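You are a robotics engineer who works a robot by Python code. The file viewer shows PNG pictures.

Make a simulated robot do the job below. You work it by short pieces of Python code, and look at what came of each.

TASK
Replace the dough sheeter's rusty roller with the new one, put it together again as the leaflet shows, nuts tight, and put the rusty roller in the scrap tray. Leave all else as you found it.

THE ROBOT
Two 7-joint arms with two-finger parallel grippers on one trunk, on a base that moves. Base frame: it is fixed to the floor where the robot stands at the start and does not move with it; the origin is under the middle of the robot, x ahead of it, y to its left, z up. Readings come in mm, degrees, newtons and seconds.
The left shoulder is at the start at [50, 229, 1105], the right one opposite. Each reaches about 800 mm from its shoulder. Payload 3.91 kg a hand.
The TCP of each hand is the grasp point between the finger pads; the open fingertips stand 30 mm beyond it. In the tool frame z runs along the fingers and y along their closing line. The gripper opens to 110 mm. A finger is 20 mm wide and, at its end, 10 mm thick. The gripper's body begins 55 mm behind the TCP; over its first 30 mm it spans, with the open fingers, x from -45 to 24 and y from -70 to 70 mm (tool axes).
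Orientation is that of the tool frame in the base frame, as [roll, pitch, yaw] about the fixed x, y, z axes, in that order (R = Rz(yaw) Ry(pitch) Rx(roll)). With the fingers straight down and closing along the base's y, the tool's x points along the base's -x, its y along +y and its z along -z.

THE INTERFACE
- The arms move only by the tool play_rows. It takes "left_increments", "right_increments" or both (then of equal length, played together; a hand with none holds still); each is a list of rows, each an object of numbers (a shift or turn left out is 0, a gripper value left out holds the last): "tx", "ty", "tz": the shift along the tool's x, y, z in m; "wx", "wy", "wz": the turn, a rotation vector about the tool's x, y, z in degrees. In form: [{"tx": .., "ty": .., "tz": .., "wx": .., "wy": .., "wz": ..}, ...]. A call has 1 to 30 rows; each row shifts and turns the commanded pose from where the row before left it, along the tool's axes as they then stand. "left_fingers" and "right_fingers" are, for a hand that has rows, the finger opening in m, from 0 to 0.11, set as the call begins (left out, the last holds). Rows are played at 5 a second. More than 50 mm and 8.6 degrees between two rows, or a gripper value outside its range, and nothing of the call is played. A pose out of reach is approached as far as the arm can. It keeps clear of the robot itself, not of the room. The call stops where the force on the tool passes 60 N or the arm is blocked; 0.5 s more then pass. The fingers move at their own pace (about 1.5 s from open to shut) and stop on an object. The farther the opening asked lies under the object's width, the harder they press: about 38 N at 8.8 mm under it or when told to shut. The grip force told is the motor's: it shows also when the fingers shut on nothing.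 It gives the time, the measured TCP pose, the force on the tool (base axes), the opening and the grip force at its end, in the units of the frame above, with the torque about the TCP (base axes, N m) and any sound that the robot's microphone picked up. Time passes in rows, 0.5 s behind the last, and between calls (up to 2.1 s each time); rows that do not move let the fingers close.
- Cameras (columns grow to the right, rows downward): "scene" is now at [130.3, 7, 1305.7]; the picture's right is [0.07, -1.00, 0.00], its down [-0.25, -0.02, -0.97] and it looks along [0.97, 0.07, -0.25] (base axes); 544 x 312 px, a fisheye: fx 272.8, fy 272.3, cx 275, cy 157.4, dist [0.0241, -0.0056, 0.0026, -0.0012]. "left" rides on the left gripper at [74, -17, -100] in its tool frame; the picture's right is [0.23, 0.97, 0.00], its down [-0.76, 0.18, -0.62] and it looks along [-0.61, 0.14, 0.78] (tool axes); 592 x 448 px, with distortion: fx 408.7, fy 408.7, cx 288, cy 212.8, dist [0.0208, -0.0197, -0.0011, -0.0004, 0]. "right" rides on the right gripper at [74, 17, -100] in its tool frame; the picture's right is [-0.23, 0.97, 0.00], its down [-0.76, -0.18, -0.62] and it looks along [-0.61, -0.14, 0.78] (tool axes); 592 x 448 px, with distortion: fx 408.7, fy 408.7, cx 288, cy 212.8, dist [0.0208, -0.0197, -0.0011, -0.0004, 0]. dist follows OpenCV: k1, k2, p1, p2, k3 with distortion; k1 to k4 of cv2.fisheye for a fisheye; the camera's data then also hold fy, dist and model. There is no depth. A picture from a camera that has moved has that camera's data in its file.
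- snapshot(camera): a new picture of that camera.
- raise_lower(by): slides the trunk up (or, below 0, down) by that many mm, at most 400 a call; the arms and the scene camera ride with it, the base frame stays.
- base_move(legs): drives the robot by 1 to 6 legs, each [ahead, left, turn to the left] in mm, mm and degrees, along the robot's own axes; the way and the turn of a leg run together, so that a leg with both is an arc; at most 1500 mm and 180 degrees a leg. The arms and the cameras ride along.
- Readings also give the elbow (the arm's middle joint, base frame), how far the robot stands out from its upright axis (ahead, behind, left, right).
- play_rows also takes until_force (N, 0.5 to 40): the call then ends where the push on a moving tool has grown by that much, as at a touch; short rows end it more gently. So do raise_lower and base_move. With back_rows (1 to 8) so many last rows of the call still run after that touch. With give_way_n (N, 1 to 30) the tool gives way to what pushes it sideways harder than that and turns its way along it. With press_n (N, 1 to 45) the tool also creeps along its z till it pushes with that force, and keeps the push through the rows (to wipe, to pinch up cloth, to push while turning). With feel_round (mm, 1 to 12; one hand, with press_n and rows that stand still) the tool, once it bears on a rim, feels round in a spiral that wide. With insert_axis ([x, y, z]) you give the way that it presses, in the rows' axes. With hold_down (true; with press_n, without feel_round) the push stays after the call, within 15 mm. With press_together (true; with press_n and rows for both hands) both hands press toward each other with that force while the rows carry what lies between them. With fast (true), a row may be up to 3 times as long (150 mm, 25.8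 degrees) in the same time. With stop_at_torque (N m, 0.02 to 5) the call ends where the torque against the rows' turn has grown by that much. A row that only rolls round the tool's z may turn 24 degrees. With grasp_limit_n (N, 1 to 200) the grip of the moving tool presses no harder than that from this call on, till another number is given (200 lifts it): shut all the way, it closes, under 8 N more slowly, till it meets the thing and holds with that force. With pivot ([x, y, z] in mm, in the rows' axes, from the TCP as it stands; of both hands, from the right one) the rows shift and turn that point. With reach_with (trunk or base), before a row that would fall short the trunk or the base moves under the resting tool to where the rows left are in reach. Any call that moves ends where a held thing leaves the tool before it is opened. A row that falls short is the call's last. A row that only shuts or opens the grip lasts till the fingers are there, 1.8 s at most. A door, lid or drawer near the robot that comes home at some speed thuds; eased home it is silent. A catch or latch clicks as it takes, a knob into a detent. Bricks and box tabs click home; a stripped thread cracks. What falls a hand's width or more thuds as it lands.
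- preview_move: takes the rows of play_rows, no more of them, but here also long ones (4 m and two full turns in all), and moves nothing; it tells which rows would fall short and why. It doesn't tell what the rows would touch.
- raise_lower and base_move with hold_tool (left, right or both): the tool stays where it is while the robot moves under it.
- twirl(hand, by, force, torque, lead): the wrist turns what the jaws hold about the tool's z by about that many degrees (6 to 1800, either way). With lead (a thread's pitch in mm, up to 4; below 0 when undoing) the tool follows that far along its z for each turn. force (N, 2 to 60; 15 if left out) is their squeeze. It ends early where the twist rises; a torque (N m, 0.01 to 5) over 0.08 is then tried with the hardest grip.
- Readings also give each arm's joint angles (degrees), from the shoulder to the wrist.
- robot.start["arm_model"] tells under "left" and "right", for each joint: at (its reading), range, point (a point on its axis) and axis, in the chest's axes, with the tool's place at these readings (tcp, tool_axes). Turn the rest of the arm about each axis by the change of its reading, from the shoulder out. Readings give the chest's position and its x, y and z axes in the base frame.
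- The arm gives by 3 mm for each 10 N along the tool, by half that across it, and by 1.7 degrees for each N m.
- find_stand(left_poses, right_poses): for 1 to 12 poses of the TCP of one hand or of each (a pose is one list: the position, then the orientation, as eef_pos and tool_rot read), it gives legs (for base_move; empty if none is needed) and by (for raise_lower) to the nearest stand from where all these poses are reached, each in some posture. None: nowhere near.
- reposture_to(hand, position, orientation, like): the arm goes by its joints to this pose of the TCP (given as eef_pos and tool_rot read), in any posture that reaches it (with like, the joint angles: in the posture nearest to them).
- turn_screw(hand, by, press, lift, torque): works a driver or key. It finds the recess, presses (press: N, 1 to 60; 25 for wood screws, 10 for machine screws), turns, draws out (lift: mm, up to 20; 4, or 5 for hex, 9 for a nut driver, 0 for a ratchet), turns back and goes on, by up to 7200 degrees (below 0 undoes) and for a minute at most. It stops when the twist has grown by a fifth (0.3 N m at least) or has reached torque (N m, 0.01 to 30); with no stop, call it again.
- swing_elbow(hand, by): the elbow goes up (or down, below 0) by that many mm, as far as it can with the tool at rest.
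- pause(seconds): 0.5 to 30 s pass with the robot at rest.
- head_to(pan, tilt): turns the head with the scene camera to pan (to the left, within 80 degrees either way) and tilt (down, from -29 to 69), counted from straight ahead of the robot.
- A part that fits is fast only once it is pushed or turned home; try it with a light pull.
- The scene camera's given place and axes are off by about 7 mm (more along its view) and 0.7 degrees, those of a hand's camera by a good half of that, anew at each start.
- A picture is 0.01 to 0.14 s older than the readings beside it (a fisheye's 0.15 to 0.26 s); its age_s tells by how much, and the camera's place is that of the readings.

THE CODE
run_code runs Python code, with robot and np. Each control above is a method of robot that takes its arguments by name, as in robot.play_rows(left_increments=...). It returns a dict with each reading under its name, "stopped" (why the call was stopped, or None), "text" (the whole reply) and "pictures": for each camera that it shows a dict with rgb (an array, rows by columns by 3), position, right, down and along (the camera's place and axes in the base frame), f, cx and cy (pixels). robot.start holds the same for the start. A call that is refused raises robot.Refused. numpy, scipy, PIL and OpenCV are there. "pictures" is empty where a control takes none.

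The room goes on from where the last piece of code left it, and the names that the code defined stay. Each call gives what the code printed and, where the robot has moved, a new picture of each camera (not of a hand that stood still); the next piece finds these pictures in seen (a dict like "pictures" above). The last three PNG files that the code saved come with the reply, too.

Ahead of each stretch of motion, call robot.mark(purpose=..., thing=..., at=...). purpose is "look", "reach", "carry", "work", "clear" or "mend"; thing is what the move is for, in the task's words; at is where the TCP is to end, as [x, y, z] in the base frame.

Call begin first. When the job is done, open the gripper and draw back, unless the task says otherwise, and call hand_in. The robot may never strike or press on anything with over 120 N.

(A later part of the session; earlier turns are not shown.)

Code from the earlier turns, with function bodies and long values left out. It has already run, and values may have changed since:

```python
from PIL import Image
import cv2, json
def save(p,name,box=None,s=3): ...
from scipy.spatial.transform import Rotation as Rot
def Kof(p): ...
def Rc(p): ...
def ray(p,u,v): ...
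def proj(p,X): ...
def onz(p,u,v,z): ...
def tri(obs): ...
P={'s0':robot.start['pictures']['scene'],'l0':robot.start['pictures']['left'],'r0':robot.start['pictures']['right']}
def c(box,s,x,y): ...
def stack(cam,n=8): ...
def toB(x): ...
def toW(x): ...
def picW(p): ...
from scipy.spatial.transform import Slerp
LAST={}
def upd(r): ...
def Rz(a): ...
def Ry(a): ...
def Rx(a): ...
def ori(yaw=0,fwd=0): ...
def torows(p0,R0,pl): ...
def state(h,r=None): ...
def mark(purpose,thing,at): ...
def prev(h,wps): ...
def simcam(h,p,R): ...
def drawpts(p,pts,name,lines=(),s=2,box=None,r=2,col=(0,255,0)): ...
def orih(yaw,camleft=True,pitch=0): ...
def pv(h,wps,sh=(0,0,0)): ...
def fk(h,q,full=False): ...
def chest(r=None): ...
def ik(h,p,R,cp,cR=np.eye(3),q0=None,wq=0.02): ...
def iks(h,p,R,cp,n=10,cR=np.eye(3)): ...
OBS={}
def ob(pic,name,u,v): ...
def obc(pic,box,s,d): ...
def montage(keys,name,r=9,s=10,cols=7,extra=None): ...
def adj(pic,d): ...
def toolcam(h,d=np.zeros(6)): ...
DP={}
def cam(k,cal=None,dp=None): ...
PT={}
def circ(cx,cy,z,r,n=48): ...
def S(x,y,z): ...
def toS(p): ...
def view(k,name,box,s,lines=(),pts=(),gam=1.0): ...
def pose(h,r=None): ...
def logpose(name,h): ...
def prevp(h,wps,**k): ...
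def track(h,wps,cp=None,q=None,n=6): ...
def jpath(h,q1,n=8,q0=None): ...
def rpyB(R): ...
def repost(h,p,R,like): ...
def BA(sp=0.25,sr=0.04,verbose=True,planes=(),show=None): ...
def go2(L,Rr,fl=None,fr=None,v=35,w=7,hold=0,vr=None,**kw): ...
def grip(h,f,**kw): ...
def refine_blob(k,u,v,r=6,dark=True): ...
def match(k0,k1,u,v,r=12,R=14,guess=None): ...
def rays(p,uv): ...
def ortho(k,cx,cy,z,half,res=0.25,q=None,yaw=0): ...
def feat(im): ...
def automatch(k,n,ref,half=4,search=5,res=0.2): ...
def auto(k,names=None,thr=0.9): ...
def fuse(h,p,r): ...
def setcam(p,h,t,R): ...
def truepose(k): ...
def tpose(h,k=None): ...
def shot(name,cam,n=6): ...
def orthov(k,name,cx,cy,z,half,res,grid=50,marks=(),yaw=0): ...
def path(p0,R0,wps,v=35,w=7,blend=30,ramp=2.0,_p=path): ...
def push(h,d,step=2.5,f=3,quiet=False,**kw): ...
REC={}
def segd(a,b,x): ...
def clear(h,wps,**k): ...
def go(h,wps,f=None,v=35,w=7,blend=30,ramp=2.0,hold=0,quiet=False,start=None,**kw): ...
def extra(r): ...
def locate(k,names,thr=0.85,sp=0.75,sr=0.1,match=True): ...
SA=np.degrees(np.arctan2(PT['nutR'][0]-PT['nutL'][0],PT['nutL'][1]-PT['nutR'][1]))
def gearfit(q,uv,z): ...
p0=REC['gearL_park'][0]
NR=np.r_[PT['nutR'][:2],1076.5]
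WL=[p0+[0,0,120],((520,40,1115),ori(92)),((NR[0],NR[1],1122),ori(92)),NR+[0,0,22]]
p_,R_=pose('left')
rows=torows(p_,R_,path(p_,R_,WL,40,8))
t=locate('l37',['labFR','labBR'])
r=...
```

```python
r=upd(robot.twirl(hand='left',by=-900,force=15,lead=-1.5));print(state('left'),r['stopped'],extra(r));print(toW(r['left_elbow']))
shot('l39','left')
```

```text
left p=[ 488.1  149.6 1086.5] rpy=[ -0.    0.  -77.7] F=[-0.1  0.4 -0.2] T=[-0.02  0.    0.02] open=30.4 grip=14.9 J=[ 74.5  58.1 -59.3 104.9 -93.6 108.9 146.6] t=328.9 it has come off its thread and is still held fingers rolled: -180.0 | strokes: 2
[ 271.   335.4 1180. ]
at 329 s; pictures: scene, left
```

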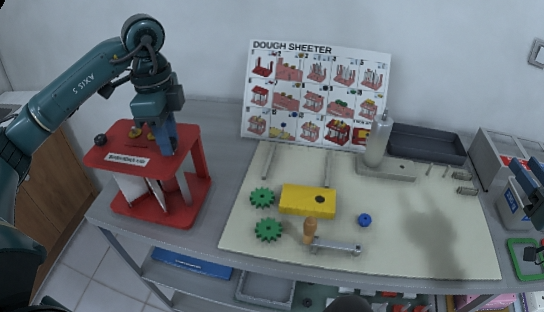

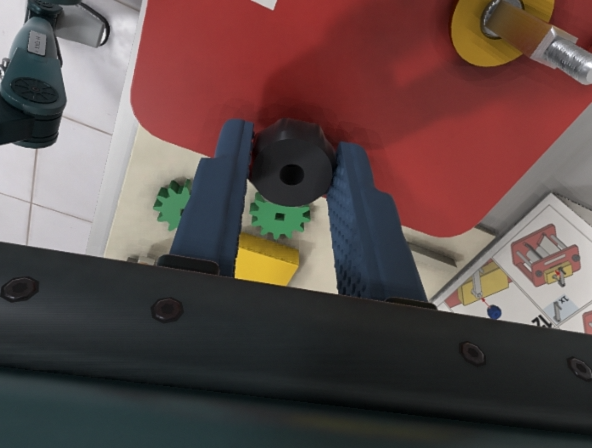

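```python
p0,R0=pose('left')
NP=np.array([487,-285,903.])
mark('carry','right black nut',NP)
WL=[(p0+[0,0,32],R0),((488,-130,1110),ori(220)),((487,-280,1030),ori(185)),(NP+[0,0,8],ori(180))]
if clear('left',WL,v=38,w=8,blend=15)>78 and prevp('left',WL,v=38,w=8,blend=15):
    r=go('left',WL,v=38,w=8,blend=15);print('elbow',toW(r['left_elbow']))
    r=push('left',[0,0,-14],step=2.5,f=2.5)
    shot('l40','left');REC['nutR_park']=P['l40']['pose']
```

```text
clear {'stud': 208, 'nutR': 201, 'plateFR': 179, 'plateBR': 259} err 0.0 [ 77.3 -12.7 -96.1  59.3 -99.1  81.   73.5]
19 every row is in reach
left p=[ 485.9 -284.4  910.4] rpy=[  -0.     0.  -179.9] F=[0.7 0.7 0. ] T=[-0.02  0.03 -0.04] open=29.7 grip=36.4 J=[  76.1  -12.2  -94.3   59.9 -101.1   82.2   73.8] t=333.2 | stop: None | 
elbow [ 383.6   -6.7 1146. ]
left p=[ 486.4 -284.4  902. ] rpy=[   0.    -0.1 -179.9] F=[-0.3 -0.1 -0.4] T=[0.03 0.04 0.  ] open=29.7 grip=36.9 J=[  75.3  -12.5  -94.9   58.9 -101.5   81.4   73.3] t=334.8 | stop: stopped in row 5 (left hand): the force on the tool changed by as much as was asked; the commanded pose now lies on the row's line, as far along as the tool got |
at 335 s; pictures: scene, left
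```

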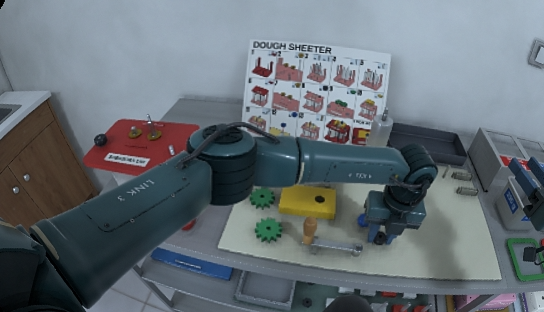

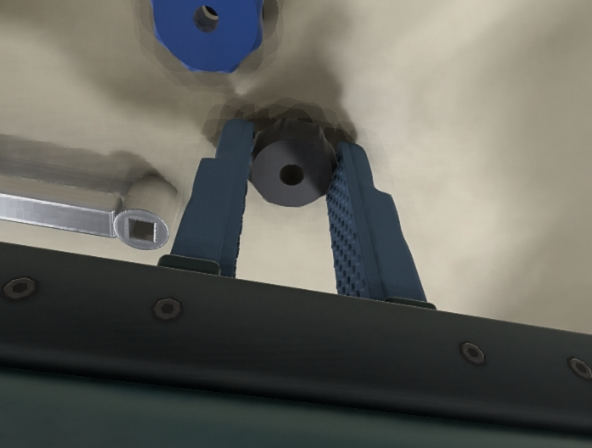

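```python
p0=REC['nutR_park'][0]
mark('clear','right black nut',p0+[0,0,50]);grip('left',46)
NL=np.r_[PT['nutL'][:2],1076.5]
WL=[p0+[0,0,130],((484,20,1135),ori(140)),((NL[0],NL[1],1140),ori(92)),NL+[0,0,24]]
mark('reach','left black nut',NL)
if prevp('left',WL,v=42):
    r=go('left',WL,v=42)
    shot('l41','left');t=locate('l41',['labFL','labBL','nutL'])
```

```text
left p=[ 486.4 -284.4  902. ] rpy=[   0.    -0.1 -179.9] F=[0.5 0.5 0. ] T=[-0.02  0.01  0.  ] open=45.6 grip=0.1 J=[  75.3  -12.5  -94.9   58.9 -101.5   81.4   73.3] t=335.4 | stop: None | 
22 every row is in reach
left p=[ 483.1  339.3 1100.6] rpy=[-0.1 -0.2 91.8] F=[0.6 0.5 0.2] T=[-0.02  0.    0.  ] open=45.6 grip=0.2 J=[ 88.   75.7 -74.8  86.9 -91.5 103.1 -76.9] t=340.1 | stop: None | 
l41 n 3 rms 0.07 true [ 483.13  339.23 1100.99] [-0.11 -0.21 91.78] read [ 483.06  339.3  1100.58]
at 340 s; pictures: scene, left
```

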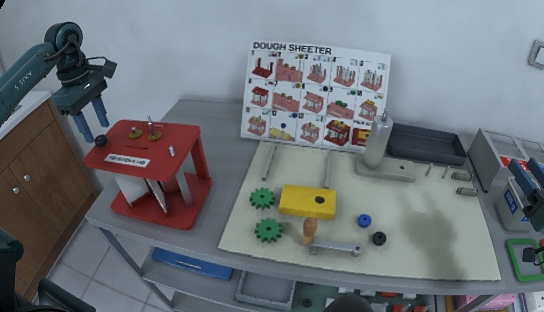

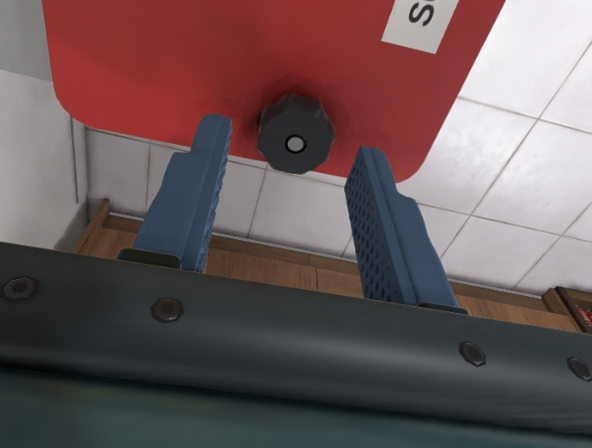

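```python
r=go('left',[(NL,ori(92))],v=12,start=t)
shot('l42','left');t=locate('l42',['labFL','labBL','nutL'])
if np.hypot(*(t[0]-NL)[:2])<1.3:
    mark('work','left black nut',NL+[0,0,10])
    r=upd(robot.twirl(hand='left',by=-720,force=20,torque=1.5,lead=-1.35));print(state('left'),r['stopped'],extra(r))
    shot('l43','left')
```

```text
left p=[ 481.2  341.3 1076.8] rpy=[ 0.3  0.3 91.8] F=[0.5 0.2 0.2] T=[ 0.02 -0.    0.01] open=45.6 grip=0.1 J=[ 85.1  76.7 -75.7  87.4 -91.1  99.5 -77.4] t=341.4 | stop: None | 
l42 n 3 rms 0.10 true [ 481.4   340.76 1076.79] [ 0.29  0.3  91.78] read [ 481.16  341.27 1076.82]
left p=[ 481.3  339.7 1079.1] rpy=[  0.5  -0.  -88.4] F=[ 0.4 -1.   0.1] T=[0.   0.01 0.  ] open=47.1 grip=0.1 J=[ 61.6  73.4 -45.3  88.2 -98.8 106.5 102.3] t=390.6 None fingers rolled: -720.0 | strokes: 5
at 391 s; pictures: scene, left
```

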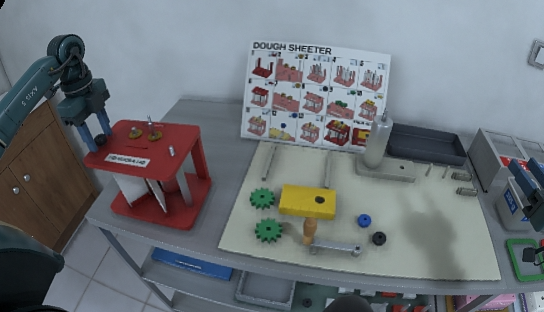

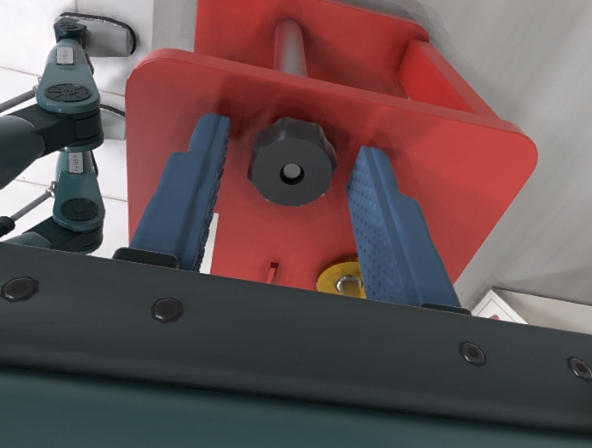

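```python
r=upd(robot.twirl(hand='left',by=-900,force=15,lead=-1.35));print(state('left'),r['stopped'],extra(r));print(toW(r['left_elbow']))
shot('l44','left')
print('knee hub L',tri([(cam('l43'),68,92),(cam('l37'),73,133),(cam('l15'),*c((0,0),2.4,113,67))]))
for z in(400,450,500): print(z,onz(cam('l43'),102,115,z),onz(cam('l37'),100,140,z),onz(cam('l15'),*c((0,0),2.4,185,100),z))
```

```text
left p=[ 481.4  339.2 1086.4] rpy=[  0.2   0.2 -38. ] F=[-0.5 -0.4 -0.8] T=[-0.03 -0.01  0.  ] open=30.5 grip=14.3 J=[  57.    71.   -37.3   87.8 -102.   110.4  152.1] t=447.5 it has come off its thread and is still held fingers rolled: -770.0 | strokes: 5
[ 199.9  371.1 1175.8]
knee hub L (array([290.2,  21.2, 772.5]), [158.74753075500104, 54.05074300259363, 105.00626954100458])
400 [189.3 -34.9 400. ] [ 186.9 -287.7  400. ] [ 198.2 -270.7  400. ]
450 [206.6  -6.1 450. ] [ 204.8 -254.8  450. ] [ 215.5 -247.   450. ]
500 [223.9  22.6 500. ] [ 222.8 -221.9  500. ] [ 232.8 -223.3  500. ]
at 448 s; pictures: scene, left
```

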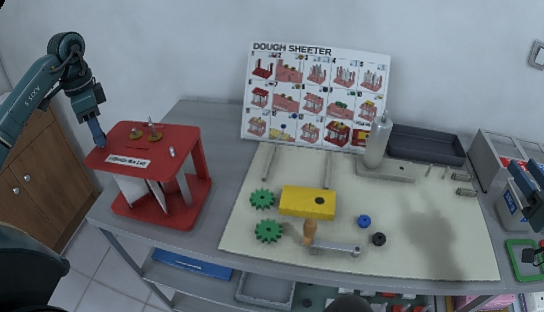

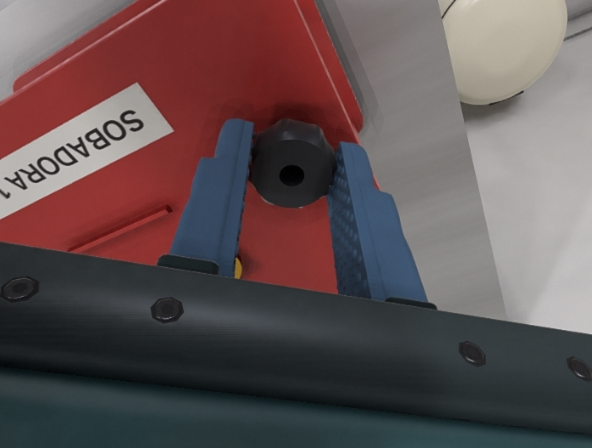

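```python
p0,R0=pose('left')
NP=np.array([432,-292,902.])
mark('carry','left black nut',NP)
WL=[(p0+[0,0,48],R0),((470,100,1140),ori(250)),((445,-180,1110),ori(200)),((432,-288,1020),ori(182)),(NP+[0,0,8],ori(180))]
if clear('left',WL,v=42,w=8,blend=18)>78 and prevp('left',WL,v=42,w=8,blend=18):
    r=go('left',WL,v=42,w=8,blend=18);print('elbow',toW(r['left_elbow']))
    r=push('left',[0,0,-14],step=2.5,f=2.5)
    shot('l45','left');REC['nutL_park']=P['l45']['pose']
```

```text
clear {'stud': 234, 'nutR': 209, 'plateFR': 182, 'plateBR': 259} err 0.1 [  79.2  -11.8 -101.1   71.4  -97.4   78.3   85. ]
25 every row is in reach
left p=[ 429.6 -290.1  908.5] rpy=[ -0.2  -0.3 179.9] F=[0.3 0.1 0.5] T=[ 0.01 -0.   -0.01] open=29.8 grip=36.3 J=[  77.   -10.8  -97.    72.8 -100.7   82.3   85.4] t=452.9 | stop: None | 
elbow [ 385.5    1.5 1143.6]
left p=[ 430.  -290.1  902.3] rpy=[ -0.3  -0.2 179.9] F=[ 0.1  0.5 -0.3] T=[ 0.02 -0.    0.  ] open=29.8 grip=36.1 J=[  76.5  -10.9  -97.5   72.1 -101.    81.7   84.9] t=454.4 | stop: stopped in row 5 (left hand): the force on the tool changed by as much as was asked; the commanded pose now lies on the row's line, as far along as the tool got |
at 454 s; pictures: scene, left
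```

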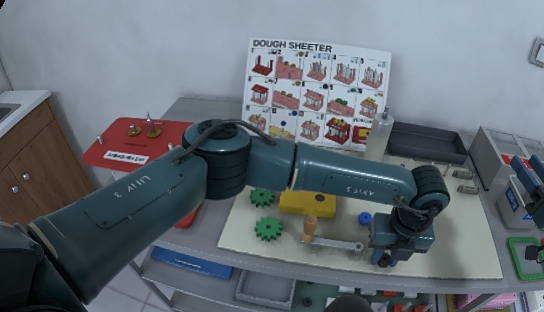

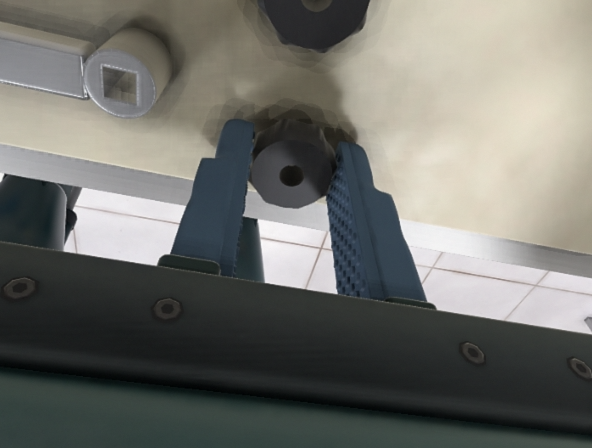

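```python
def orthoS(k,name,sx,sy,z,half,res,grid=10,marks=(),gam=0.7):
    cw=S(sx,sy,z);im=ortho(k,cw[0],cw[1],z,half,res,yaw=SA);im=(255*(im/255)**gam).astype(np.uint8);hx,hy=(half,half) if np.isscalar(half) else half
    if grid:
        for x in np.arange(np.ceil((sx-hx)/grid)*grid,sx+hx,grid):
            i=int(round((sx+hx-x)/res));cv2.line(im,(0,i),(im.shape[1],i),(0,160,255),1);cv2.putText(im,str(int(x)),(2,i-2),0,0.45,(0,60,255),1)
        for y in np.arange(np.ceil((sy-hy)/grid)*grid,sy+hy,grid):
            j=int(round((sy+hy-y)/res));cv2.line(im,(j,0),(j,im.shape[0]),(0,160,255),1);cv2.putText(im,str(int(y)),(j+2,14),0,0.45,(0,60,255),1)
    for L in marks:
        L=np.array([toS(x) for x in L]);cv2.polylines(im,[np.round(np.c_[(sy+hy-L[:,1])/res,(sx+hx-L[:,0])/res]*16).astype(np.int32)],False,(0,255,0),1,cv2.LINE_AA,4)
    if name: Image.fromarray(im).save(name)
    return im
orthoS('l7','a.png',15,0,1042,(95,135),0.2,20)
orthoS('l3','b.png',0,0,888,(95,135),0.2,20)
q=cam('l35');print([toS(onz(q,*c((60,0),3,*u),1042)) for u in[(700,198),(300,95)]])
for z in(1030,1032,1034): print(z,[toS(onz(q,*c((60,0),3,*u),z)) for u in[(700,166),(300,62)]])
view('s1','c.png',(90,120,230,240),9,gam=0.7)
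```

```text
[array([   3.5, -117.5, 1042. ]), array([  54. , -118.5, 1042. ])]
1030 [array([   3.5, -117.8, 1030. ]), array([  56.9, -118.7, 1030. ])]
1032 [array([   3.6, -118.4, 1032. ]), array([  56.4, -119.3, 1032. ])]
1034 [array([   3.8, -119. , 1034. ]), array([  56. , -119.9, 1034. ])]
at 454 s; pictures: a.png, b.png, c.png
```

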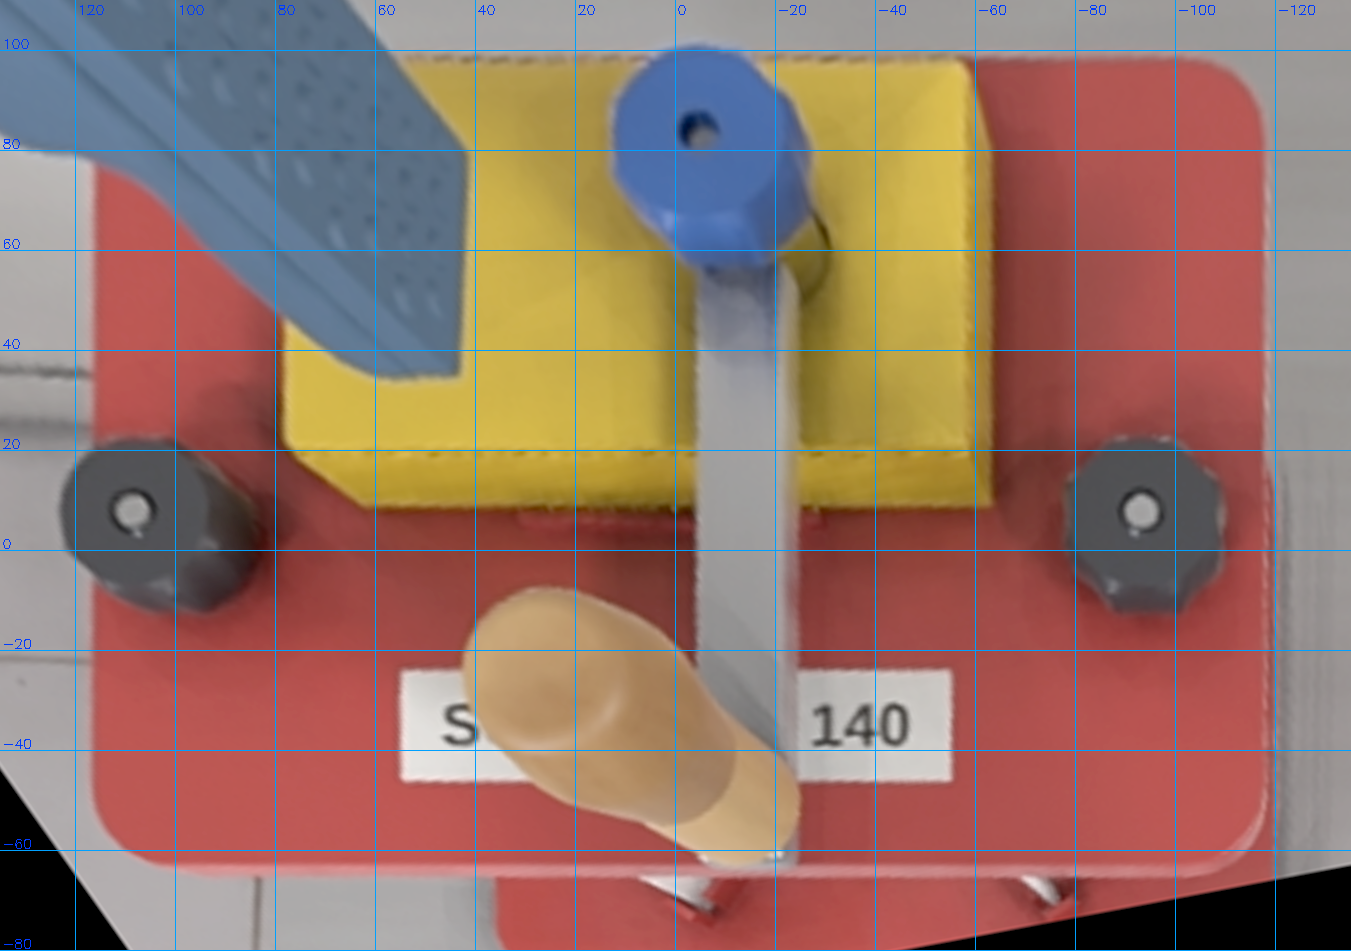

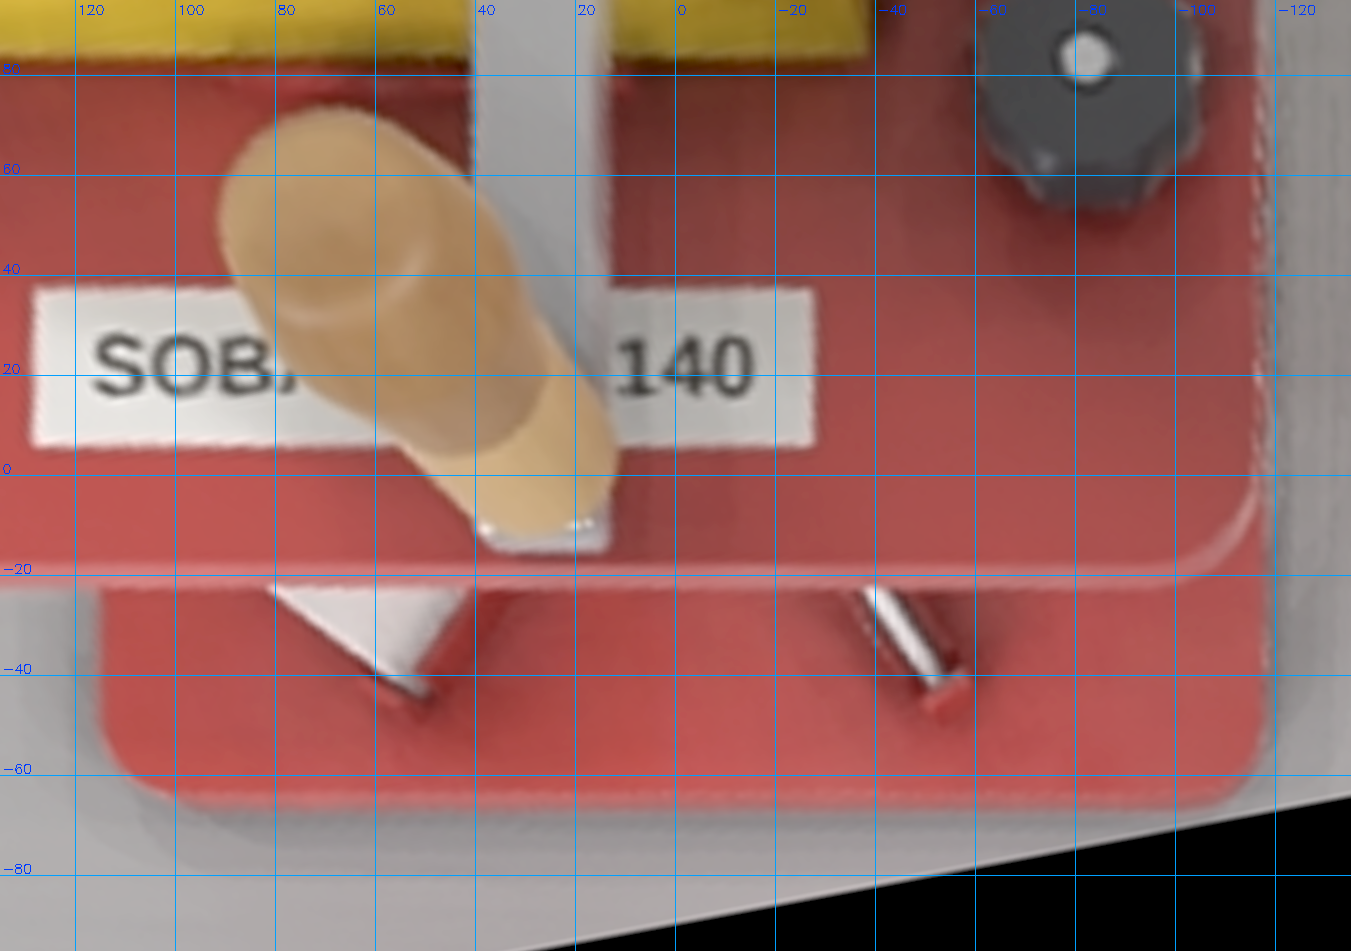

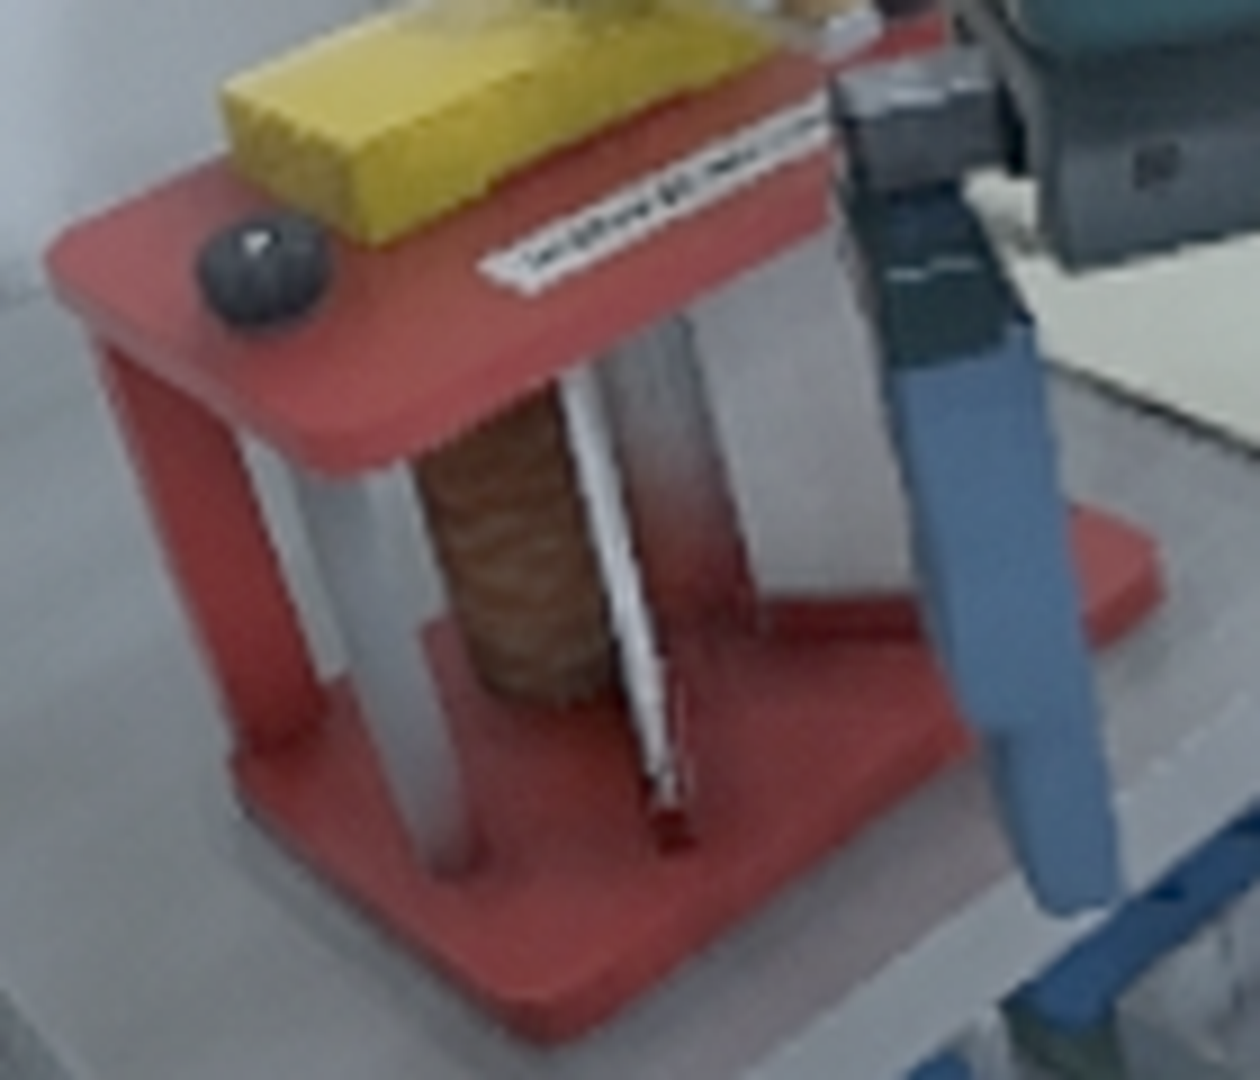

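```python
PG=S(-37,-9.5,1036);RP=orih(SA+10,False)
for st in([10,110,1210],[0,140,1210],[20,80,1210]):
    cp=np.array(st,float);q=LAST['right_joint angles'];print(st)
    for p in(PG-75*RP[:,2],PG,PG+[0,0,80],PG+[0,-350,110]):
        q,e,el,wr=ik('right',p,RP,cp,q0=[70,15,-100,110,-30,-70,10] if p is None or q is LAST['right_joint angles'] else q,wq=0.02);print('  ',p,q,'%.1f'%e,'el',el,'wr',wr)
    sh=cp-chest()[0]
    pv('right',[(PG+[-20,-380,90],orih(35,False)),(PG-75*RP[:,2],RP),(PG,RP),(PG+[0,0,80],RP)],sh)
```

```text
[10, 110, 1210]
   [ 374.9  218.7 1036. ] [  49.7    0.4  -99.3  113.5  -42.2 -101.2   -8.2] 0.0 el [ 294.4 -101.6 1006.8] wr [ 189.2  178.5 1036. ]
   [ 448.2  234.5 1036. ] [ 53.6   0.6 -93.6 102.9 -36.3 -89.8  -4.4] 0.0 el [ 309.  -102.5 1024.9] wr [ 262.5  194.3 1036. ]
   [ 448.2  234.5 1116. ] [ 59.7  -1.2 -86.1 109.5 -28.7 -94.  -13.6] 0.0 el [ 327.8  -92.7 1054.8] wr [ 262.5  194.3 1116. ]
   [ 448.2 -115.5 1146. ] [ 54.7  79.9 -72.2 144.  -22.8 -50.8   7.4] 9.8 el [ 123.3 -420.9 1172.6] wr [ 271.4 -161.3 1140. ]
right [[428.0, -146.0, 1126.0], [375.0, 219.0, 1036.0], [448.0, 234.0, 1036.0], [448.0, 234.0, 1116.0]] -> right hand would fall short: row 2, 3, 4 (row 2: the arm would meet the other arm; short by 309.0 mm and 19.0 degrees; the last pose is in reach with the trunk moved by -150.0 mm; with reach_with the robot looks for a place from which the rows are in reach)
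[0, 140, 1210]
   [ 374.9  218.7 1036. ] [  52.2    6.2 -100.2  118.1  -40.8 -100.9   -6.2] 0.0 el [ 293.1 -103.  1017. ] wr [ 189.2  178.5 1036. ]
   [ 448.2  234.5 1036. ] [ 56.1   6.3 -94.7 107.1 -34.6 -89.4  -2.3] 0.0 el [ 306.6 -103.1 1035.4] wr [ 262.5  194.3 1036. ]
   [ 448.2  234.5 1116. ] [ 62.4   4.9 -87.1 113.9 -26.1 -93.5 -11.1] 0.0 el [ 325.6  -95.5 1066.8] wr [ 262.5  194.3 1116. ]
   [ 448.2 -115.5 1146. ] [ 65.7  85.8 -82.3 143.  -22.4 -46.5  11.7] 0.0 el [  89.8 -396.8 1195. ] wr [ 262.6 -155.7 1146. ]
right [[428.0, -146.0, 1126.0], [375.0, 219.0, 1036.0], [448.0, 234.0, 1036.0], [448.0, 234.0, 1116.0]] -> right hand would fall short: row 2, 3, 4 (row 2: the arm would meet the other arm; short by 276.0 mm and 16.0 degrees; the last pose is in reach with the trunk moved by -150.0 mm; with reach_with the robot looks for a place from which the rows are in reach)
[20, 80, 1210]
   [ 374.9  218.7 1036. ] [  47.8   -5.3  -99.   108.4  -43.2 -101.3   -9.3] 0.0 el [ 295.2 -100.7 1001.5] wr [ 189.2  178.5 1036. ]
   [ 448.2  234.5 1036. ] [ 51.8  -5.  -93.2  98.  -37.7 -90.1  -5.5] 0.0 el [ 310.7 -102.  1019.3] wr [ 262.5  194.3 1036. ]
   [ 448.2  234.5 1116. ] [ 57.7  -7.1 -85.7 104.6 -31.  -94.1 -15. ] 0.0 el [ 328.7  -91.  1048.1] wr [ 262.5  194.3 1116. ]
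   [ 448.2 -115.5 1146. ] [ 44.2  71.3 -63.  144.  -24.3 -54.9   0.7] 21.3 el [ 157.5 -437.  1133. ] wr [ 281.8 -163.2 1130.4]
right [[428.0, -146.0, 1126.0], [375.0, 219.0, 1036.0], [448.0, 234.0, 1036.0], [448.0, 234.0, 1116.0]] -> right hand would fall short: row 2, 3, 4 (row 2: joint 4 at its end (1 is at the shoulder); short by 348.0 mm and 21.0 degrees; the last pose is in reach with the trunk moved by -150.0 mm; with reach_with the robot looks for a place from which the rows are in reach)
at 454 s; pictures: scene
```

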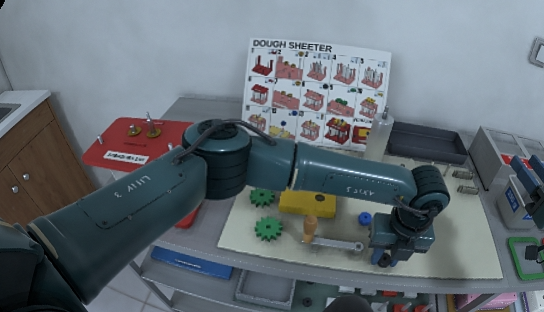

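```python
p0=REC['nutL_park'][0]
mark('clear','left black nut',(560,180,1165));grip('left',46)
WL=[p0+[0,0,130],((500,-20,1150),ori(130)),((560,180,1165),ori(92))]
r=go('left',WL,v=42,f=46)
shot('l46','left');t=locate('l46',['labFL','labBL','labFR','labBR'])
view('l46','a.png',(170,0,592,300),3.4,gam=0.7)
for st in([-20,120,1210],[0,140,1210],[-20,120,1160]):
    sh=np.array(st,float)-chest()[0];print(st)
    pv('right',[(PG+[20,-420,90],orih(35,False)),(PG+[-50,-200,40],orih(30,False)),(PG-70*RP[:,2],RP),(PG,RP),(PG+[0,0,80],RP)],sh)
```

```text
left p=[ 430.  -290.   902.2] rpy=[ -0.3  -0.2 179.9] F=[ 0.3  0.2 -0.8] T=[0.   0.   0.01] open=45.9 grip=0.0 J=[  76.5  -10.9  -97.5   72.1 -101.1   81.7   84.9] t=454.9 | stop: None | 
left p=[ 561.4  181.4 1166. ] rpy=[ 0.1  0.4 92. ] F=[ 0.1 -0.5 -0.9] T=[ 0.01 -0.   -0.06] open=45.9 grip=0.0 J=[104.   50.5 -85.4  78.5 -83.6 106.6 -58.3] t=459.0 | stop: None | 
l46 n 2 rms 0.11 true [ 561.33  181.   1165.74] [ 0.11  0.42 92.06] read [ 561.4   181.44 1165.98]
[-20, 120, 1210]
right [[468.0, -186.0, 1126.0], [398.0, 34.0, 1076.0], [380.0, 220.0, 1036.0], [448.0, 234.0, 1036.0], [448.0, 234.0, 1116.0]] -> every row is in reach
[0, 140, 1210]
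right [[468.0, -186.0, 1126.0], [398.0, 34.0, 1076.0], [380.0, 220.0, 1036.0], [448.0, 234.0, 1036.0], [448.0, 234.0, 1116.0]] -> every row is in reach
[-20, 120, 1160]
right [[468.0, -186.0, 1126.0], [398.0, 34.0, 1076.0], [380.0, 220.0, 1036.0], [448.0, 234.0, 1036.0], [448.0, 234.0, 1116.0]] -> right hand would fall short: row 2 (row 2: joint 4 at its end (1 is at the shoulder); short by 24.0 mm and 1.0 degrees; another posture of the arm reaches the last pose; with reach_with the robot looks for a place from which the rows are in reach)
at 459 s; pictures: scene, left, a.png
```

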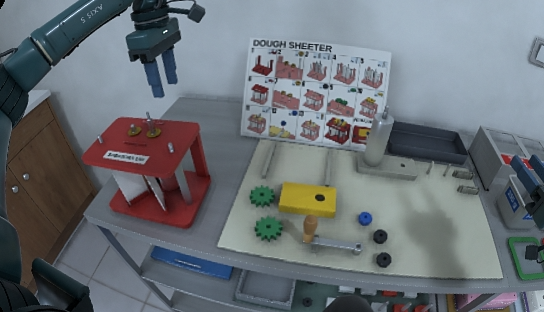

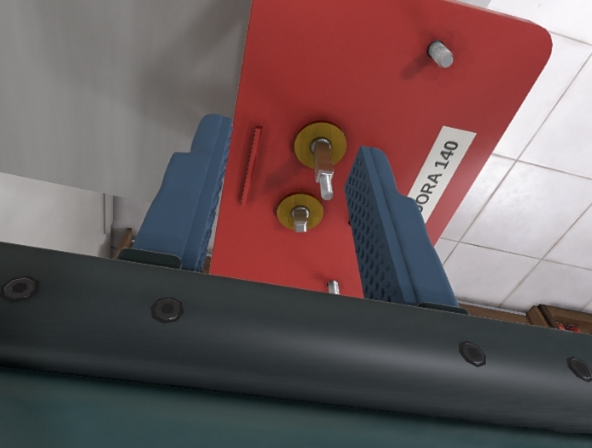

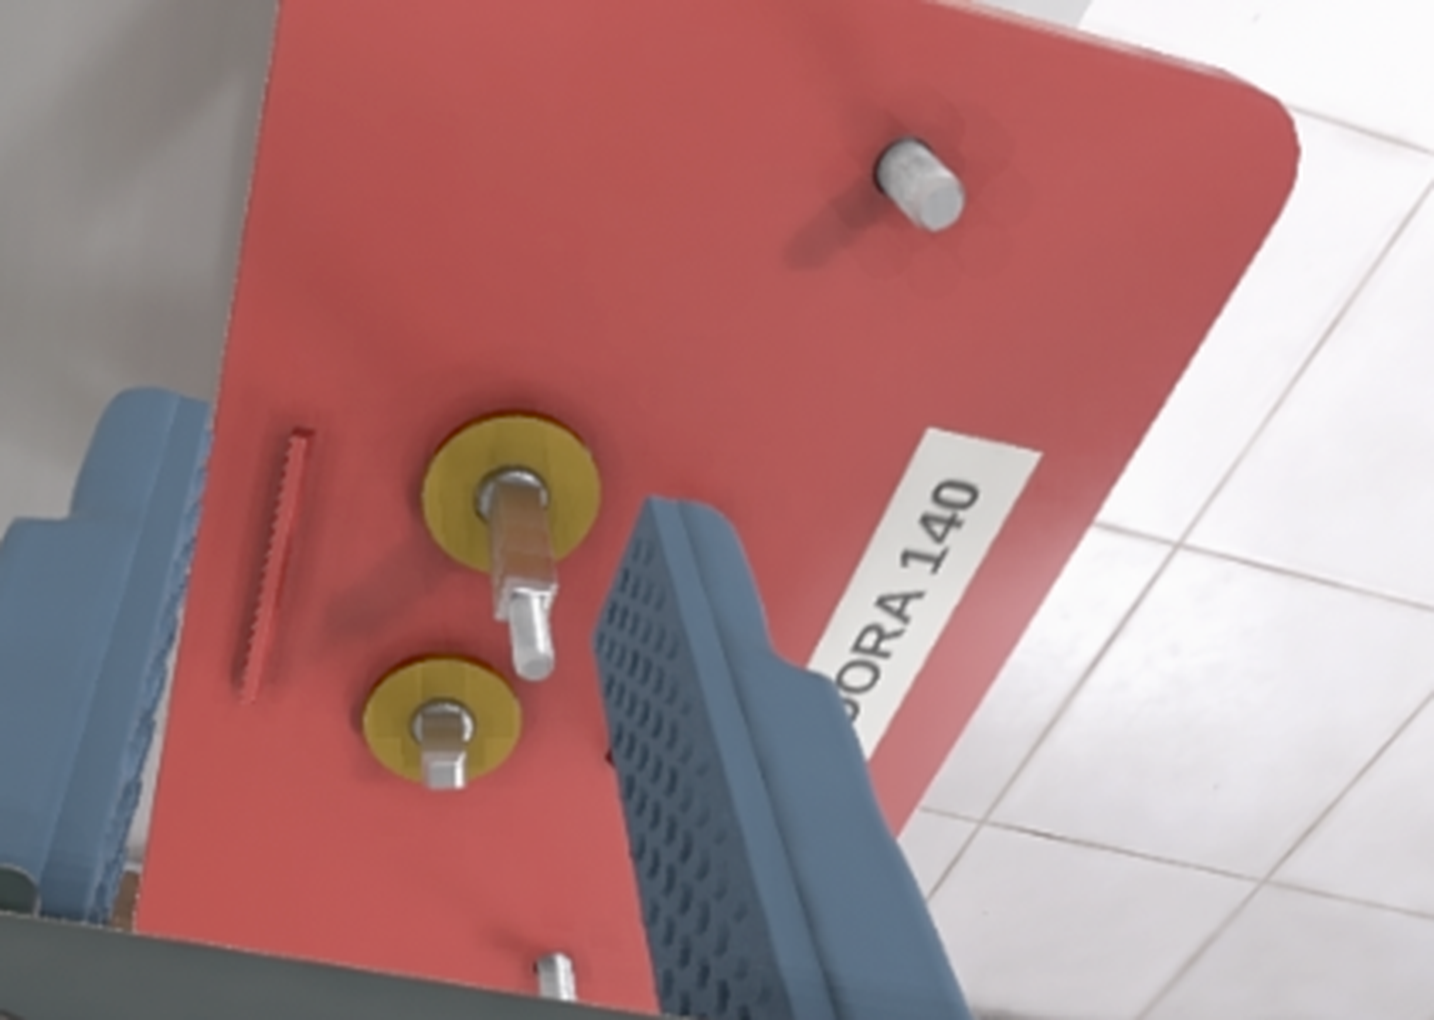

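```python
mark('reach','top plate',PG)
r=upd(robot.base_move(legs=[[-60,272,0]]));print(r['stopped'],chest()[0],r['robot x, y, heading'])
print(state('right'))
WR=[(PG+[10,-330,70],orih(30,False)@Rot.from_euler('z',0).as_matrix()),(PG+[-55,-170,25],orih(28,False)),(PG-78*RP[:,2],RP)]
p_,R_=pose('right')
mid=Slerp([0,1],Rot.from_matrix([R_,orih(28,False)]))(0.5).as_matrix()
WR[0]=(WR[0][0],mid)
track('right',WR,n=2)
if prevp('right',WR,v=35,w=8):
    r=go('right',WR,v=35,w=8,f=38);print('elbow',toW(r['right_elbow']))
    shot('r47','right');shot('s47','scene')
```

```text
None [ -12.   122.4 1212.7] [289.3, -386.3, 27.8]
right p=[ 421.3 -238.3 1129. ] rpy=[ 172.3  -89.8 -157.7] F=[ 0.7 -0.7  0.2] T=[-0.    0.01  0.  ] open=49.7 grip=0.0 J=[  93.5  104.8 -112.3  132.2  -56.1  -19.4  134.2] t=462.1
0 [ 426.9 -216.9 1125.6] [  91.2  101.6 -112.1  133.8  -53.8  -24.3  124.4] err 0.1 elbow [  -5.8 -414.1 1204.2]
2 [ 437.9 -174.2 1118.7] [  88.8   93.1 -112.9  134.9  -50.3  -32.7  106.3] err 0.0 elbow [  39.7 -417.2 1204.8]
4 [ 448.9 -131.5 1111.8] [  88.1   83.9 -114.4  134.8  -47.3  -39.9   89.3] err 0.0 elbow [  88.7 -413.  1202.7]
6 [ 453.8  -87.8 1103.6] [  88.    74.8 -116.4  134.7  -44.9  -46.7   73. ] err 0.0 elbow [ 136.  -401.2 1200.3]
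8 [ 435.8  -40.2 1090.4] [  86.6   66.1 -119.4  137.3  -43.7  -56.1   56. ] err 0.0 elbow [ 178.5 -383.1 1194.6]
10 [ 416.3    7.7 1077. ] [  85.1   55.6 -121.8  138.7  -41.7  -66.    39.3] err 0.0 elbow [ 225.8 -352.7 1186.1]
12 [ 397.3   56.2 1063.6] [  83.7   43.4 -123.1  138.4  -38.4  -75.7   23.3] err 0.0 elbow [ 272.2 -307.5 1175.6]
14 [ 385.8  118.5 1052.2] [  76.5   25.2 -117.2  132.9  -31.7  -92.3   14.3] err 0.0 elbow [ 316.  -222.6 1136.5]
16 [ 376.6  184.8 1041.4] [  67.8    8.5 -110.4  121.4  -29.5 -103.2    7.4] err 0.0 elbow [ 321.9 -134.  1089.5]
17 [ 372.  218. 1036.] [  61.9    1.5 -106.5  113.9  -31.7 -105.2    2.9] err 0.0 elbow [ 309.2  -95.4 1061.5]
18 every row is in reach
right p=[ 371.3  221.4 1037.4] rpy=[-90.1  -0.  102.1] F=[-0.1 -0.2  0.5] T=[-0.04 -0.06  0.02] open=38.0 grip=0.0 J=[  65.5   -0.2 -108.9  113.6  -28.3 -107.     6.2] t=466.0 | stop: None | 
elbow [ 316.   -88.  1079.2]
at 466 s; pictures: scene, right, left
```

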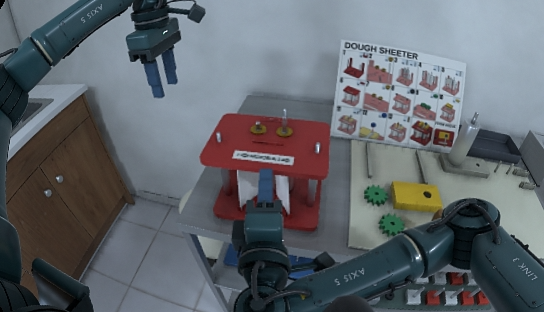

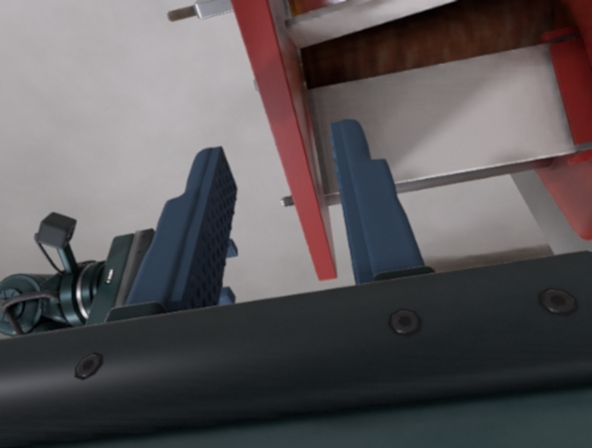

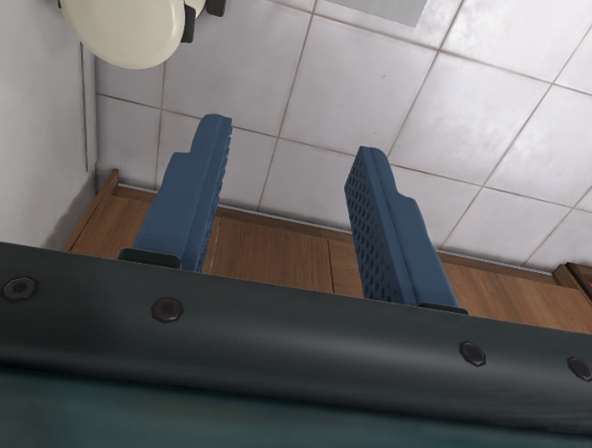

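```python
def sl(a,b,n=20): return np.array([S(*(np.array(a)*(1-t)+np.array(b)*t)) for t in np.linspace(0,1,n)])
def scirc(x,y,z,r): p=S(x,y,z);return circ(p[0],p[1],z,r)
L=[sl((-63,-100,1042),(-63,100,1042)),sl((-63,-100,1032),(-63,100,1032)),sl((0,95,1060),(0,95,885)),sl((44.6,-26.7,1098),(44.6,-26.7,1042)),sl((44.6,26.7,1060),(44.6,26.7,1042))]
view('r47','a.png',(150,0,592,300),3.2,lines=L,gam=0.7)
view('r47','b.png',(230,0,380,150),8,gam=0.6)
```

```text
at 466 s; pictures: a.png, b.png
```

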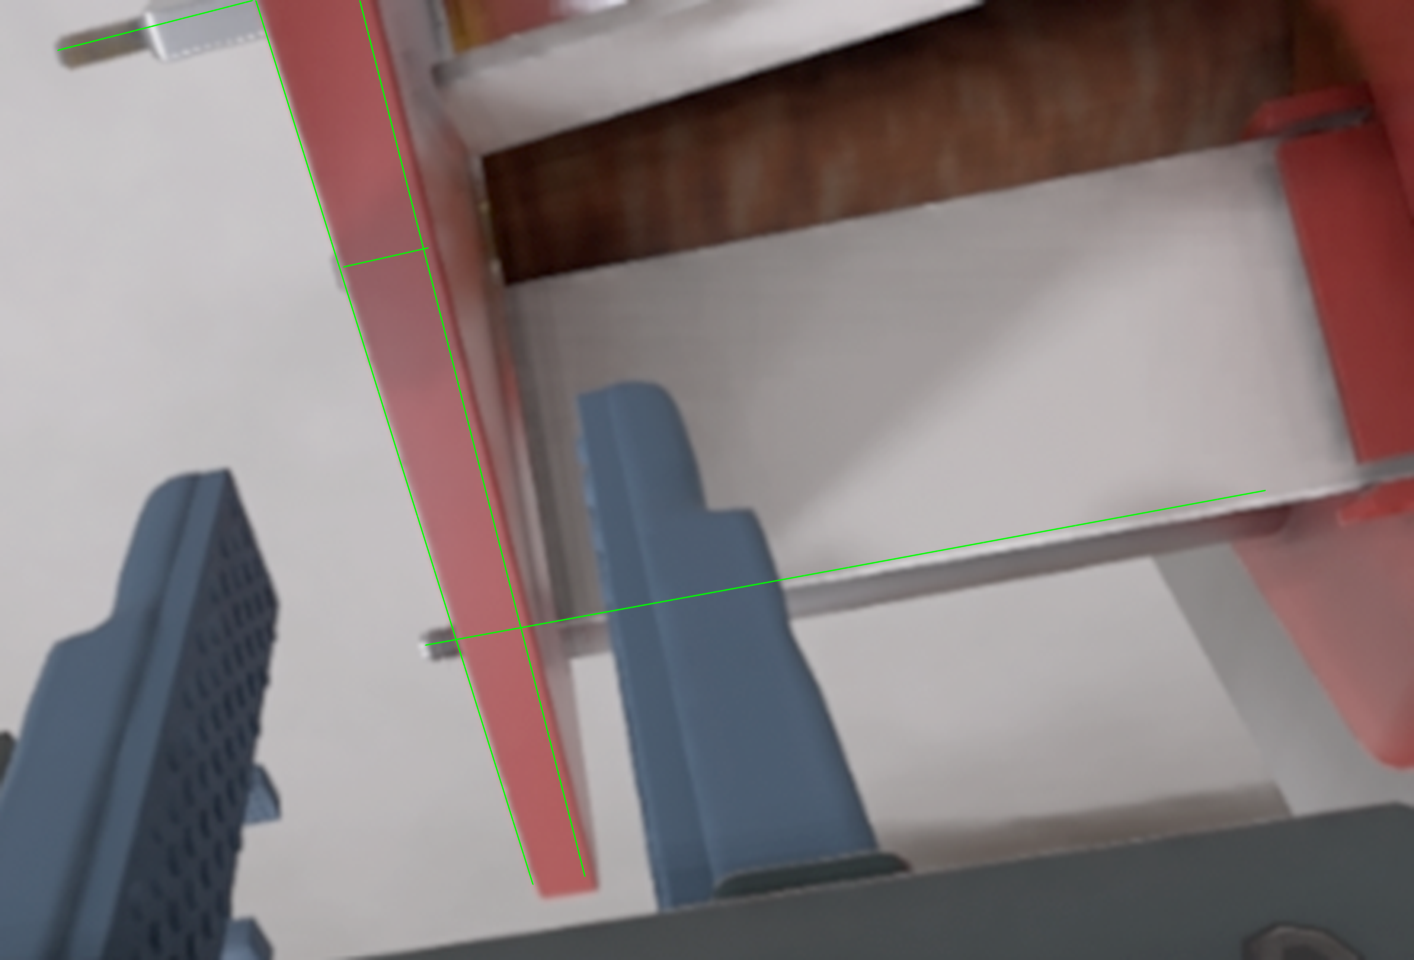

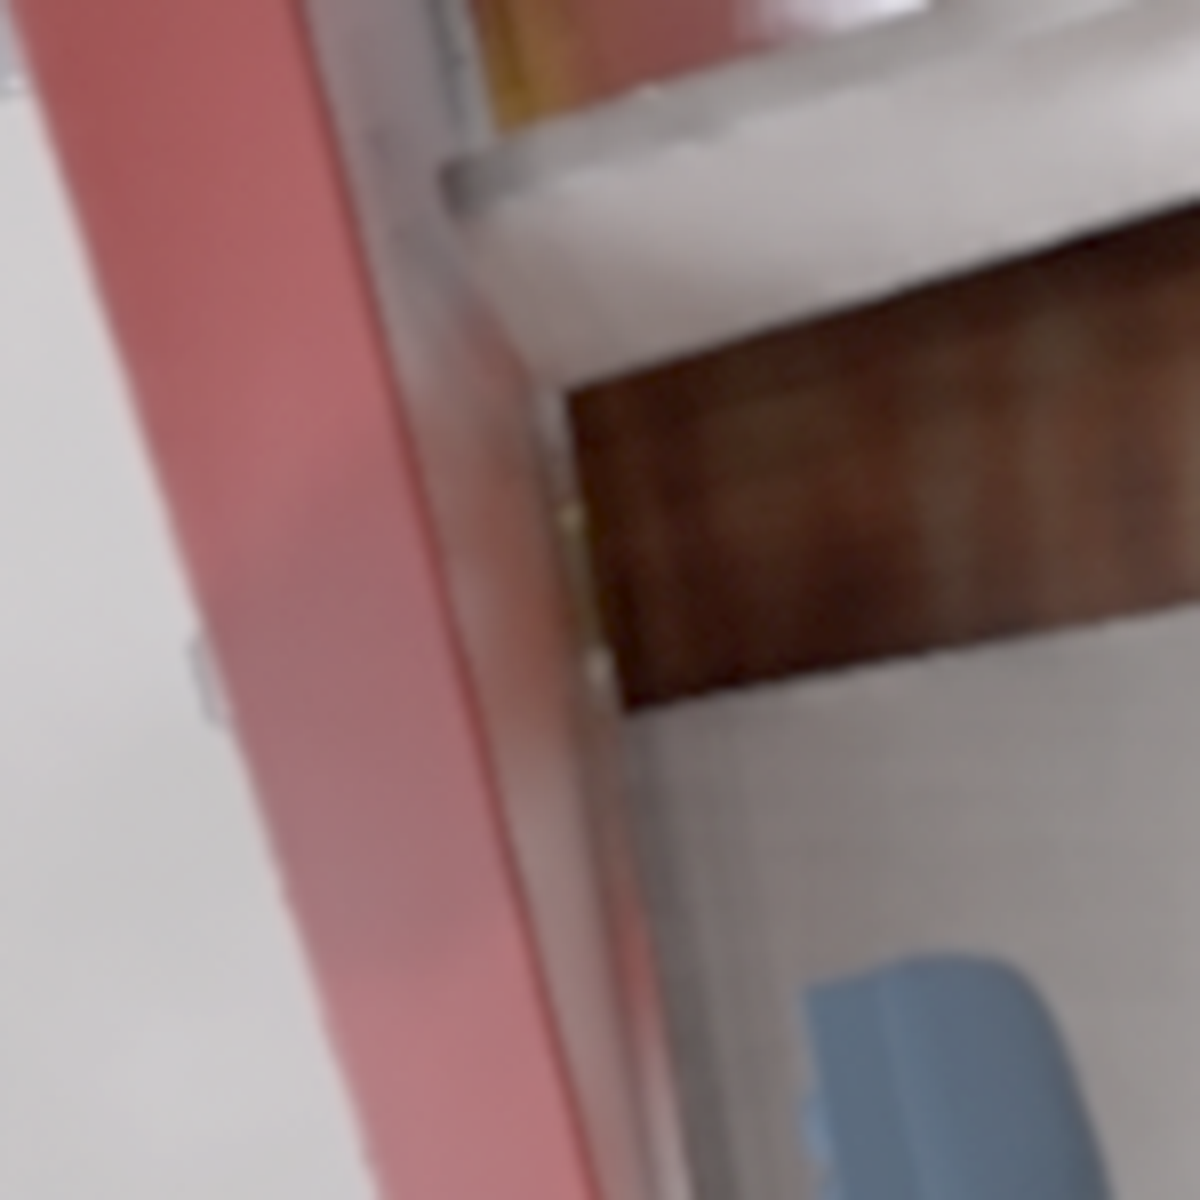

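```python
PG=S(-37,-9.5,1035.9)
r=go('right',[(PG,RP)],v=16)
print(pose('right')[0])
r=grip('right',0)
shot('r48','right');shot('s48','scene');REC['plate_on']=P['r48']['pose']
```

```text
right p=[ 448.5  232.3 1034.9] rpy=[-90.1  -0.  102.2] F=[-0.1 -1.1 -0.1] T=[-0.02  0.01  0.01] open=38.0 grip=0.1 J=[  68.2    1.7 -105.   102.   -24.6  -92.9    9.8] t=467.9 | stop: None | 
[ 448.5  232.3 1034.9]
right p=[ 448.9  232.  1035. ] rpy=[-90.   -0.  102.2] F=[0.5 0.9 2.4] T=[-0.05  0.13  0.02] open=12.0 grip=38.0 J=[  68.2    1.7 -104.9  102.2  -24.4  -92.9    9.6] t=468.6 | stop: None |
at 469 s; pictures: scene, right
```

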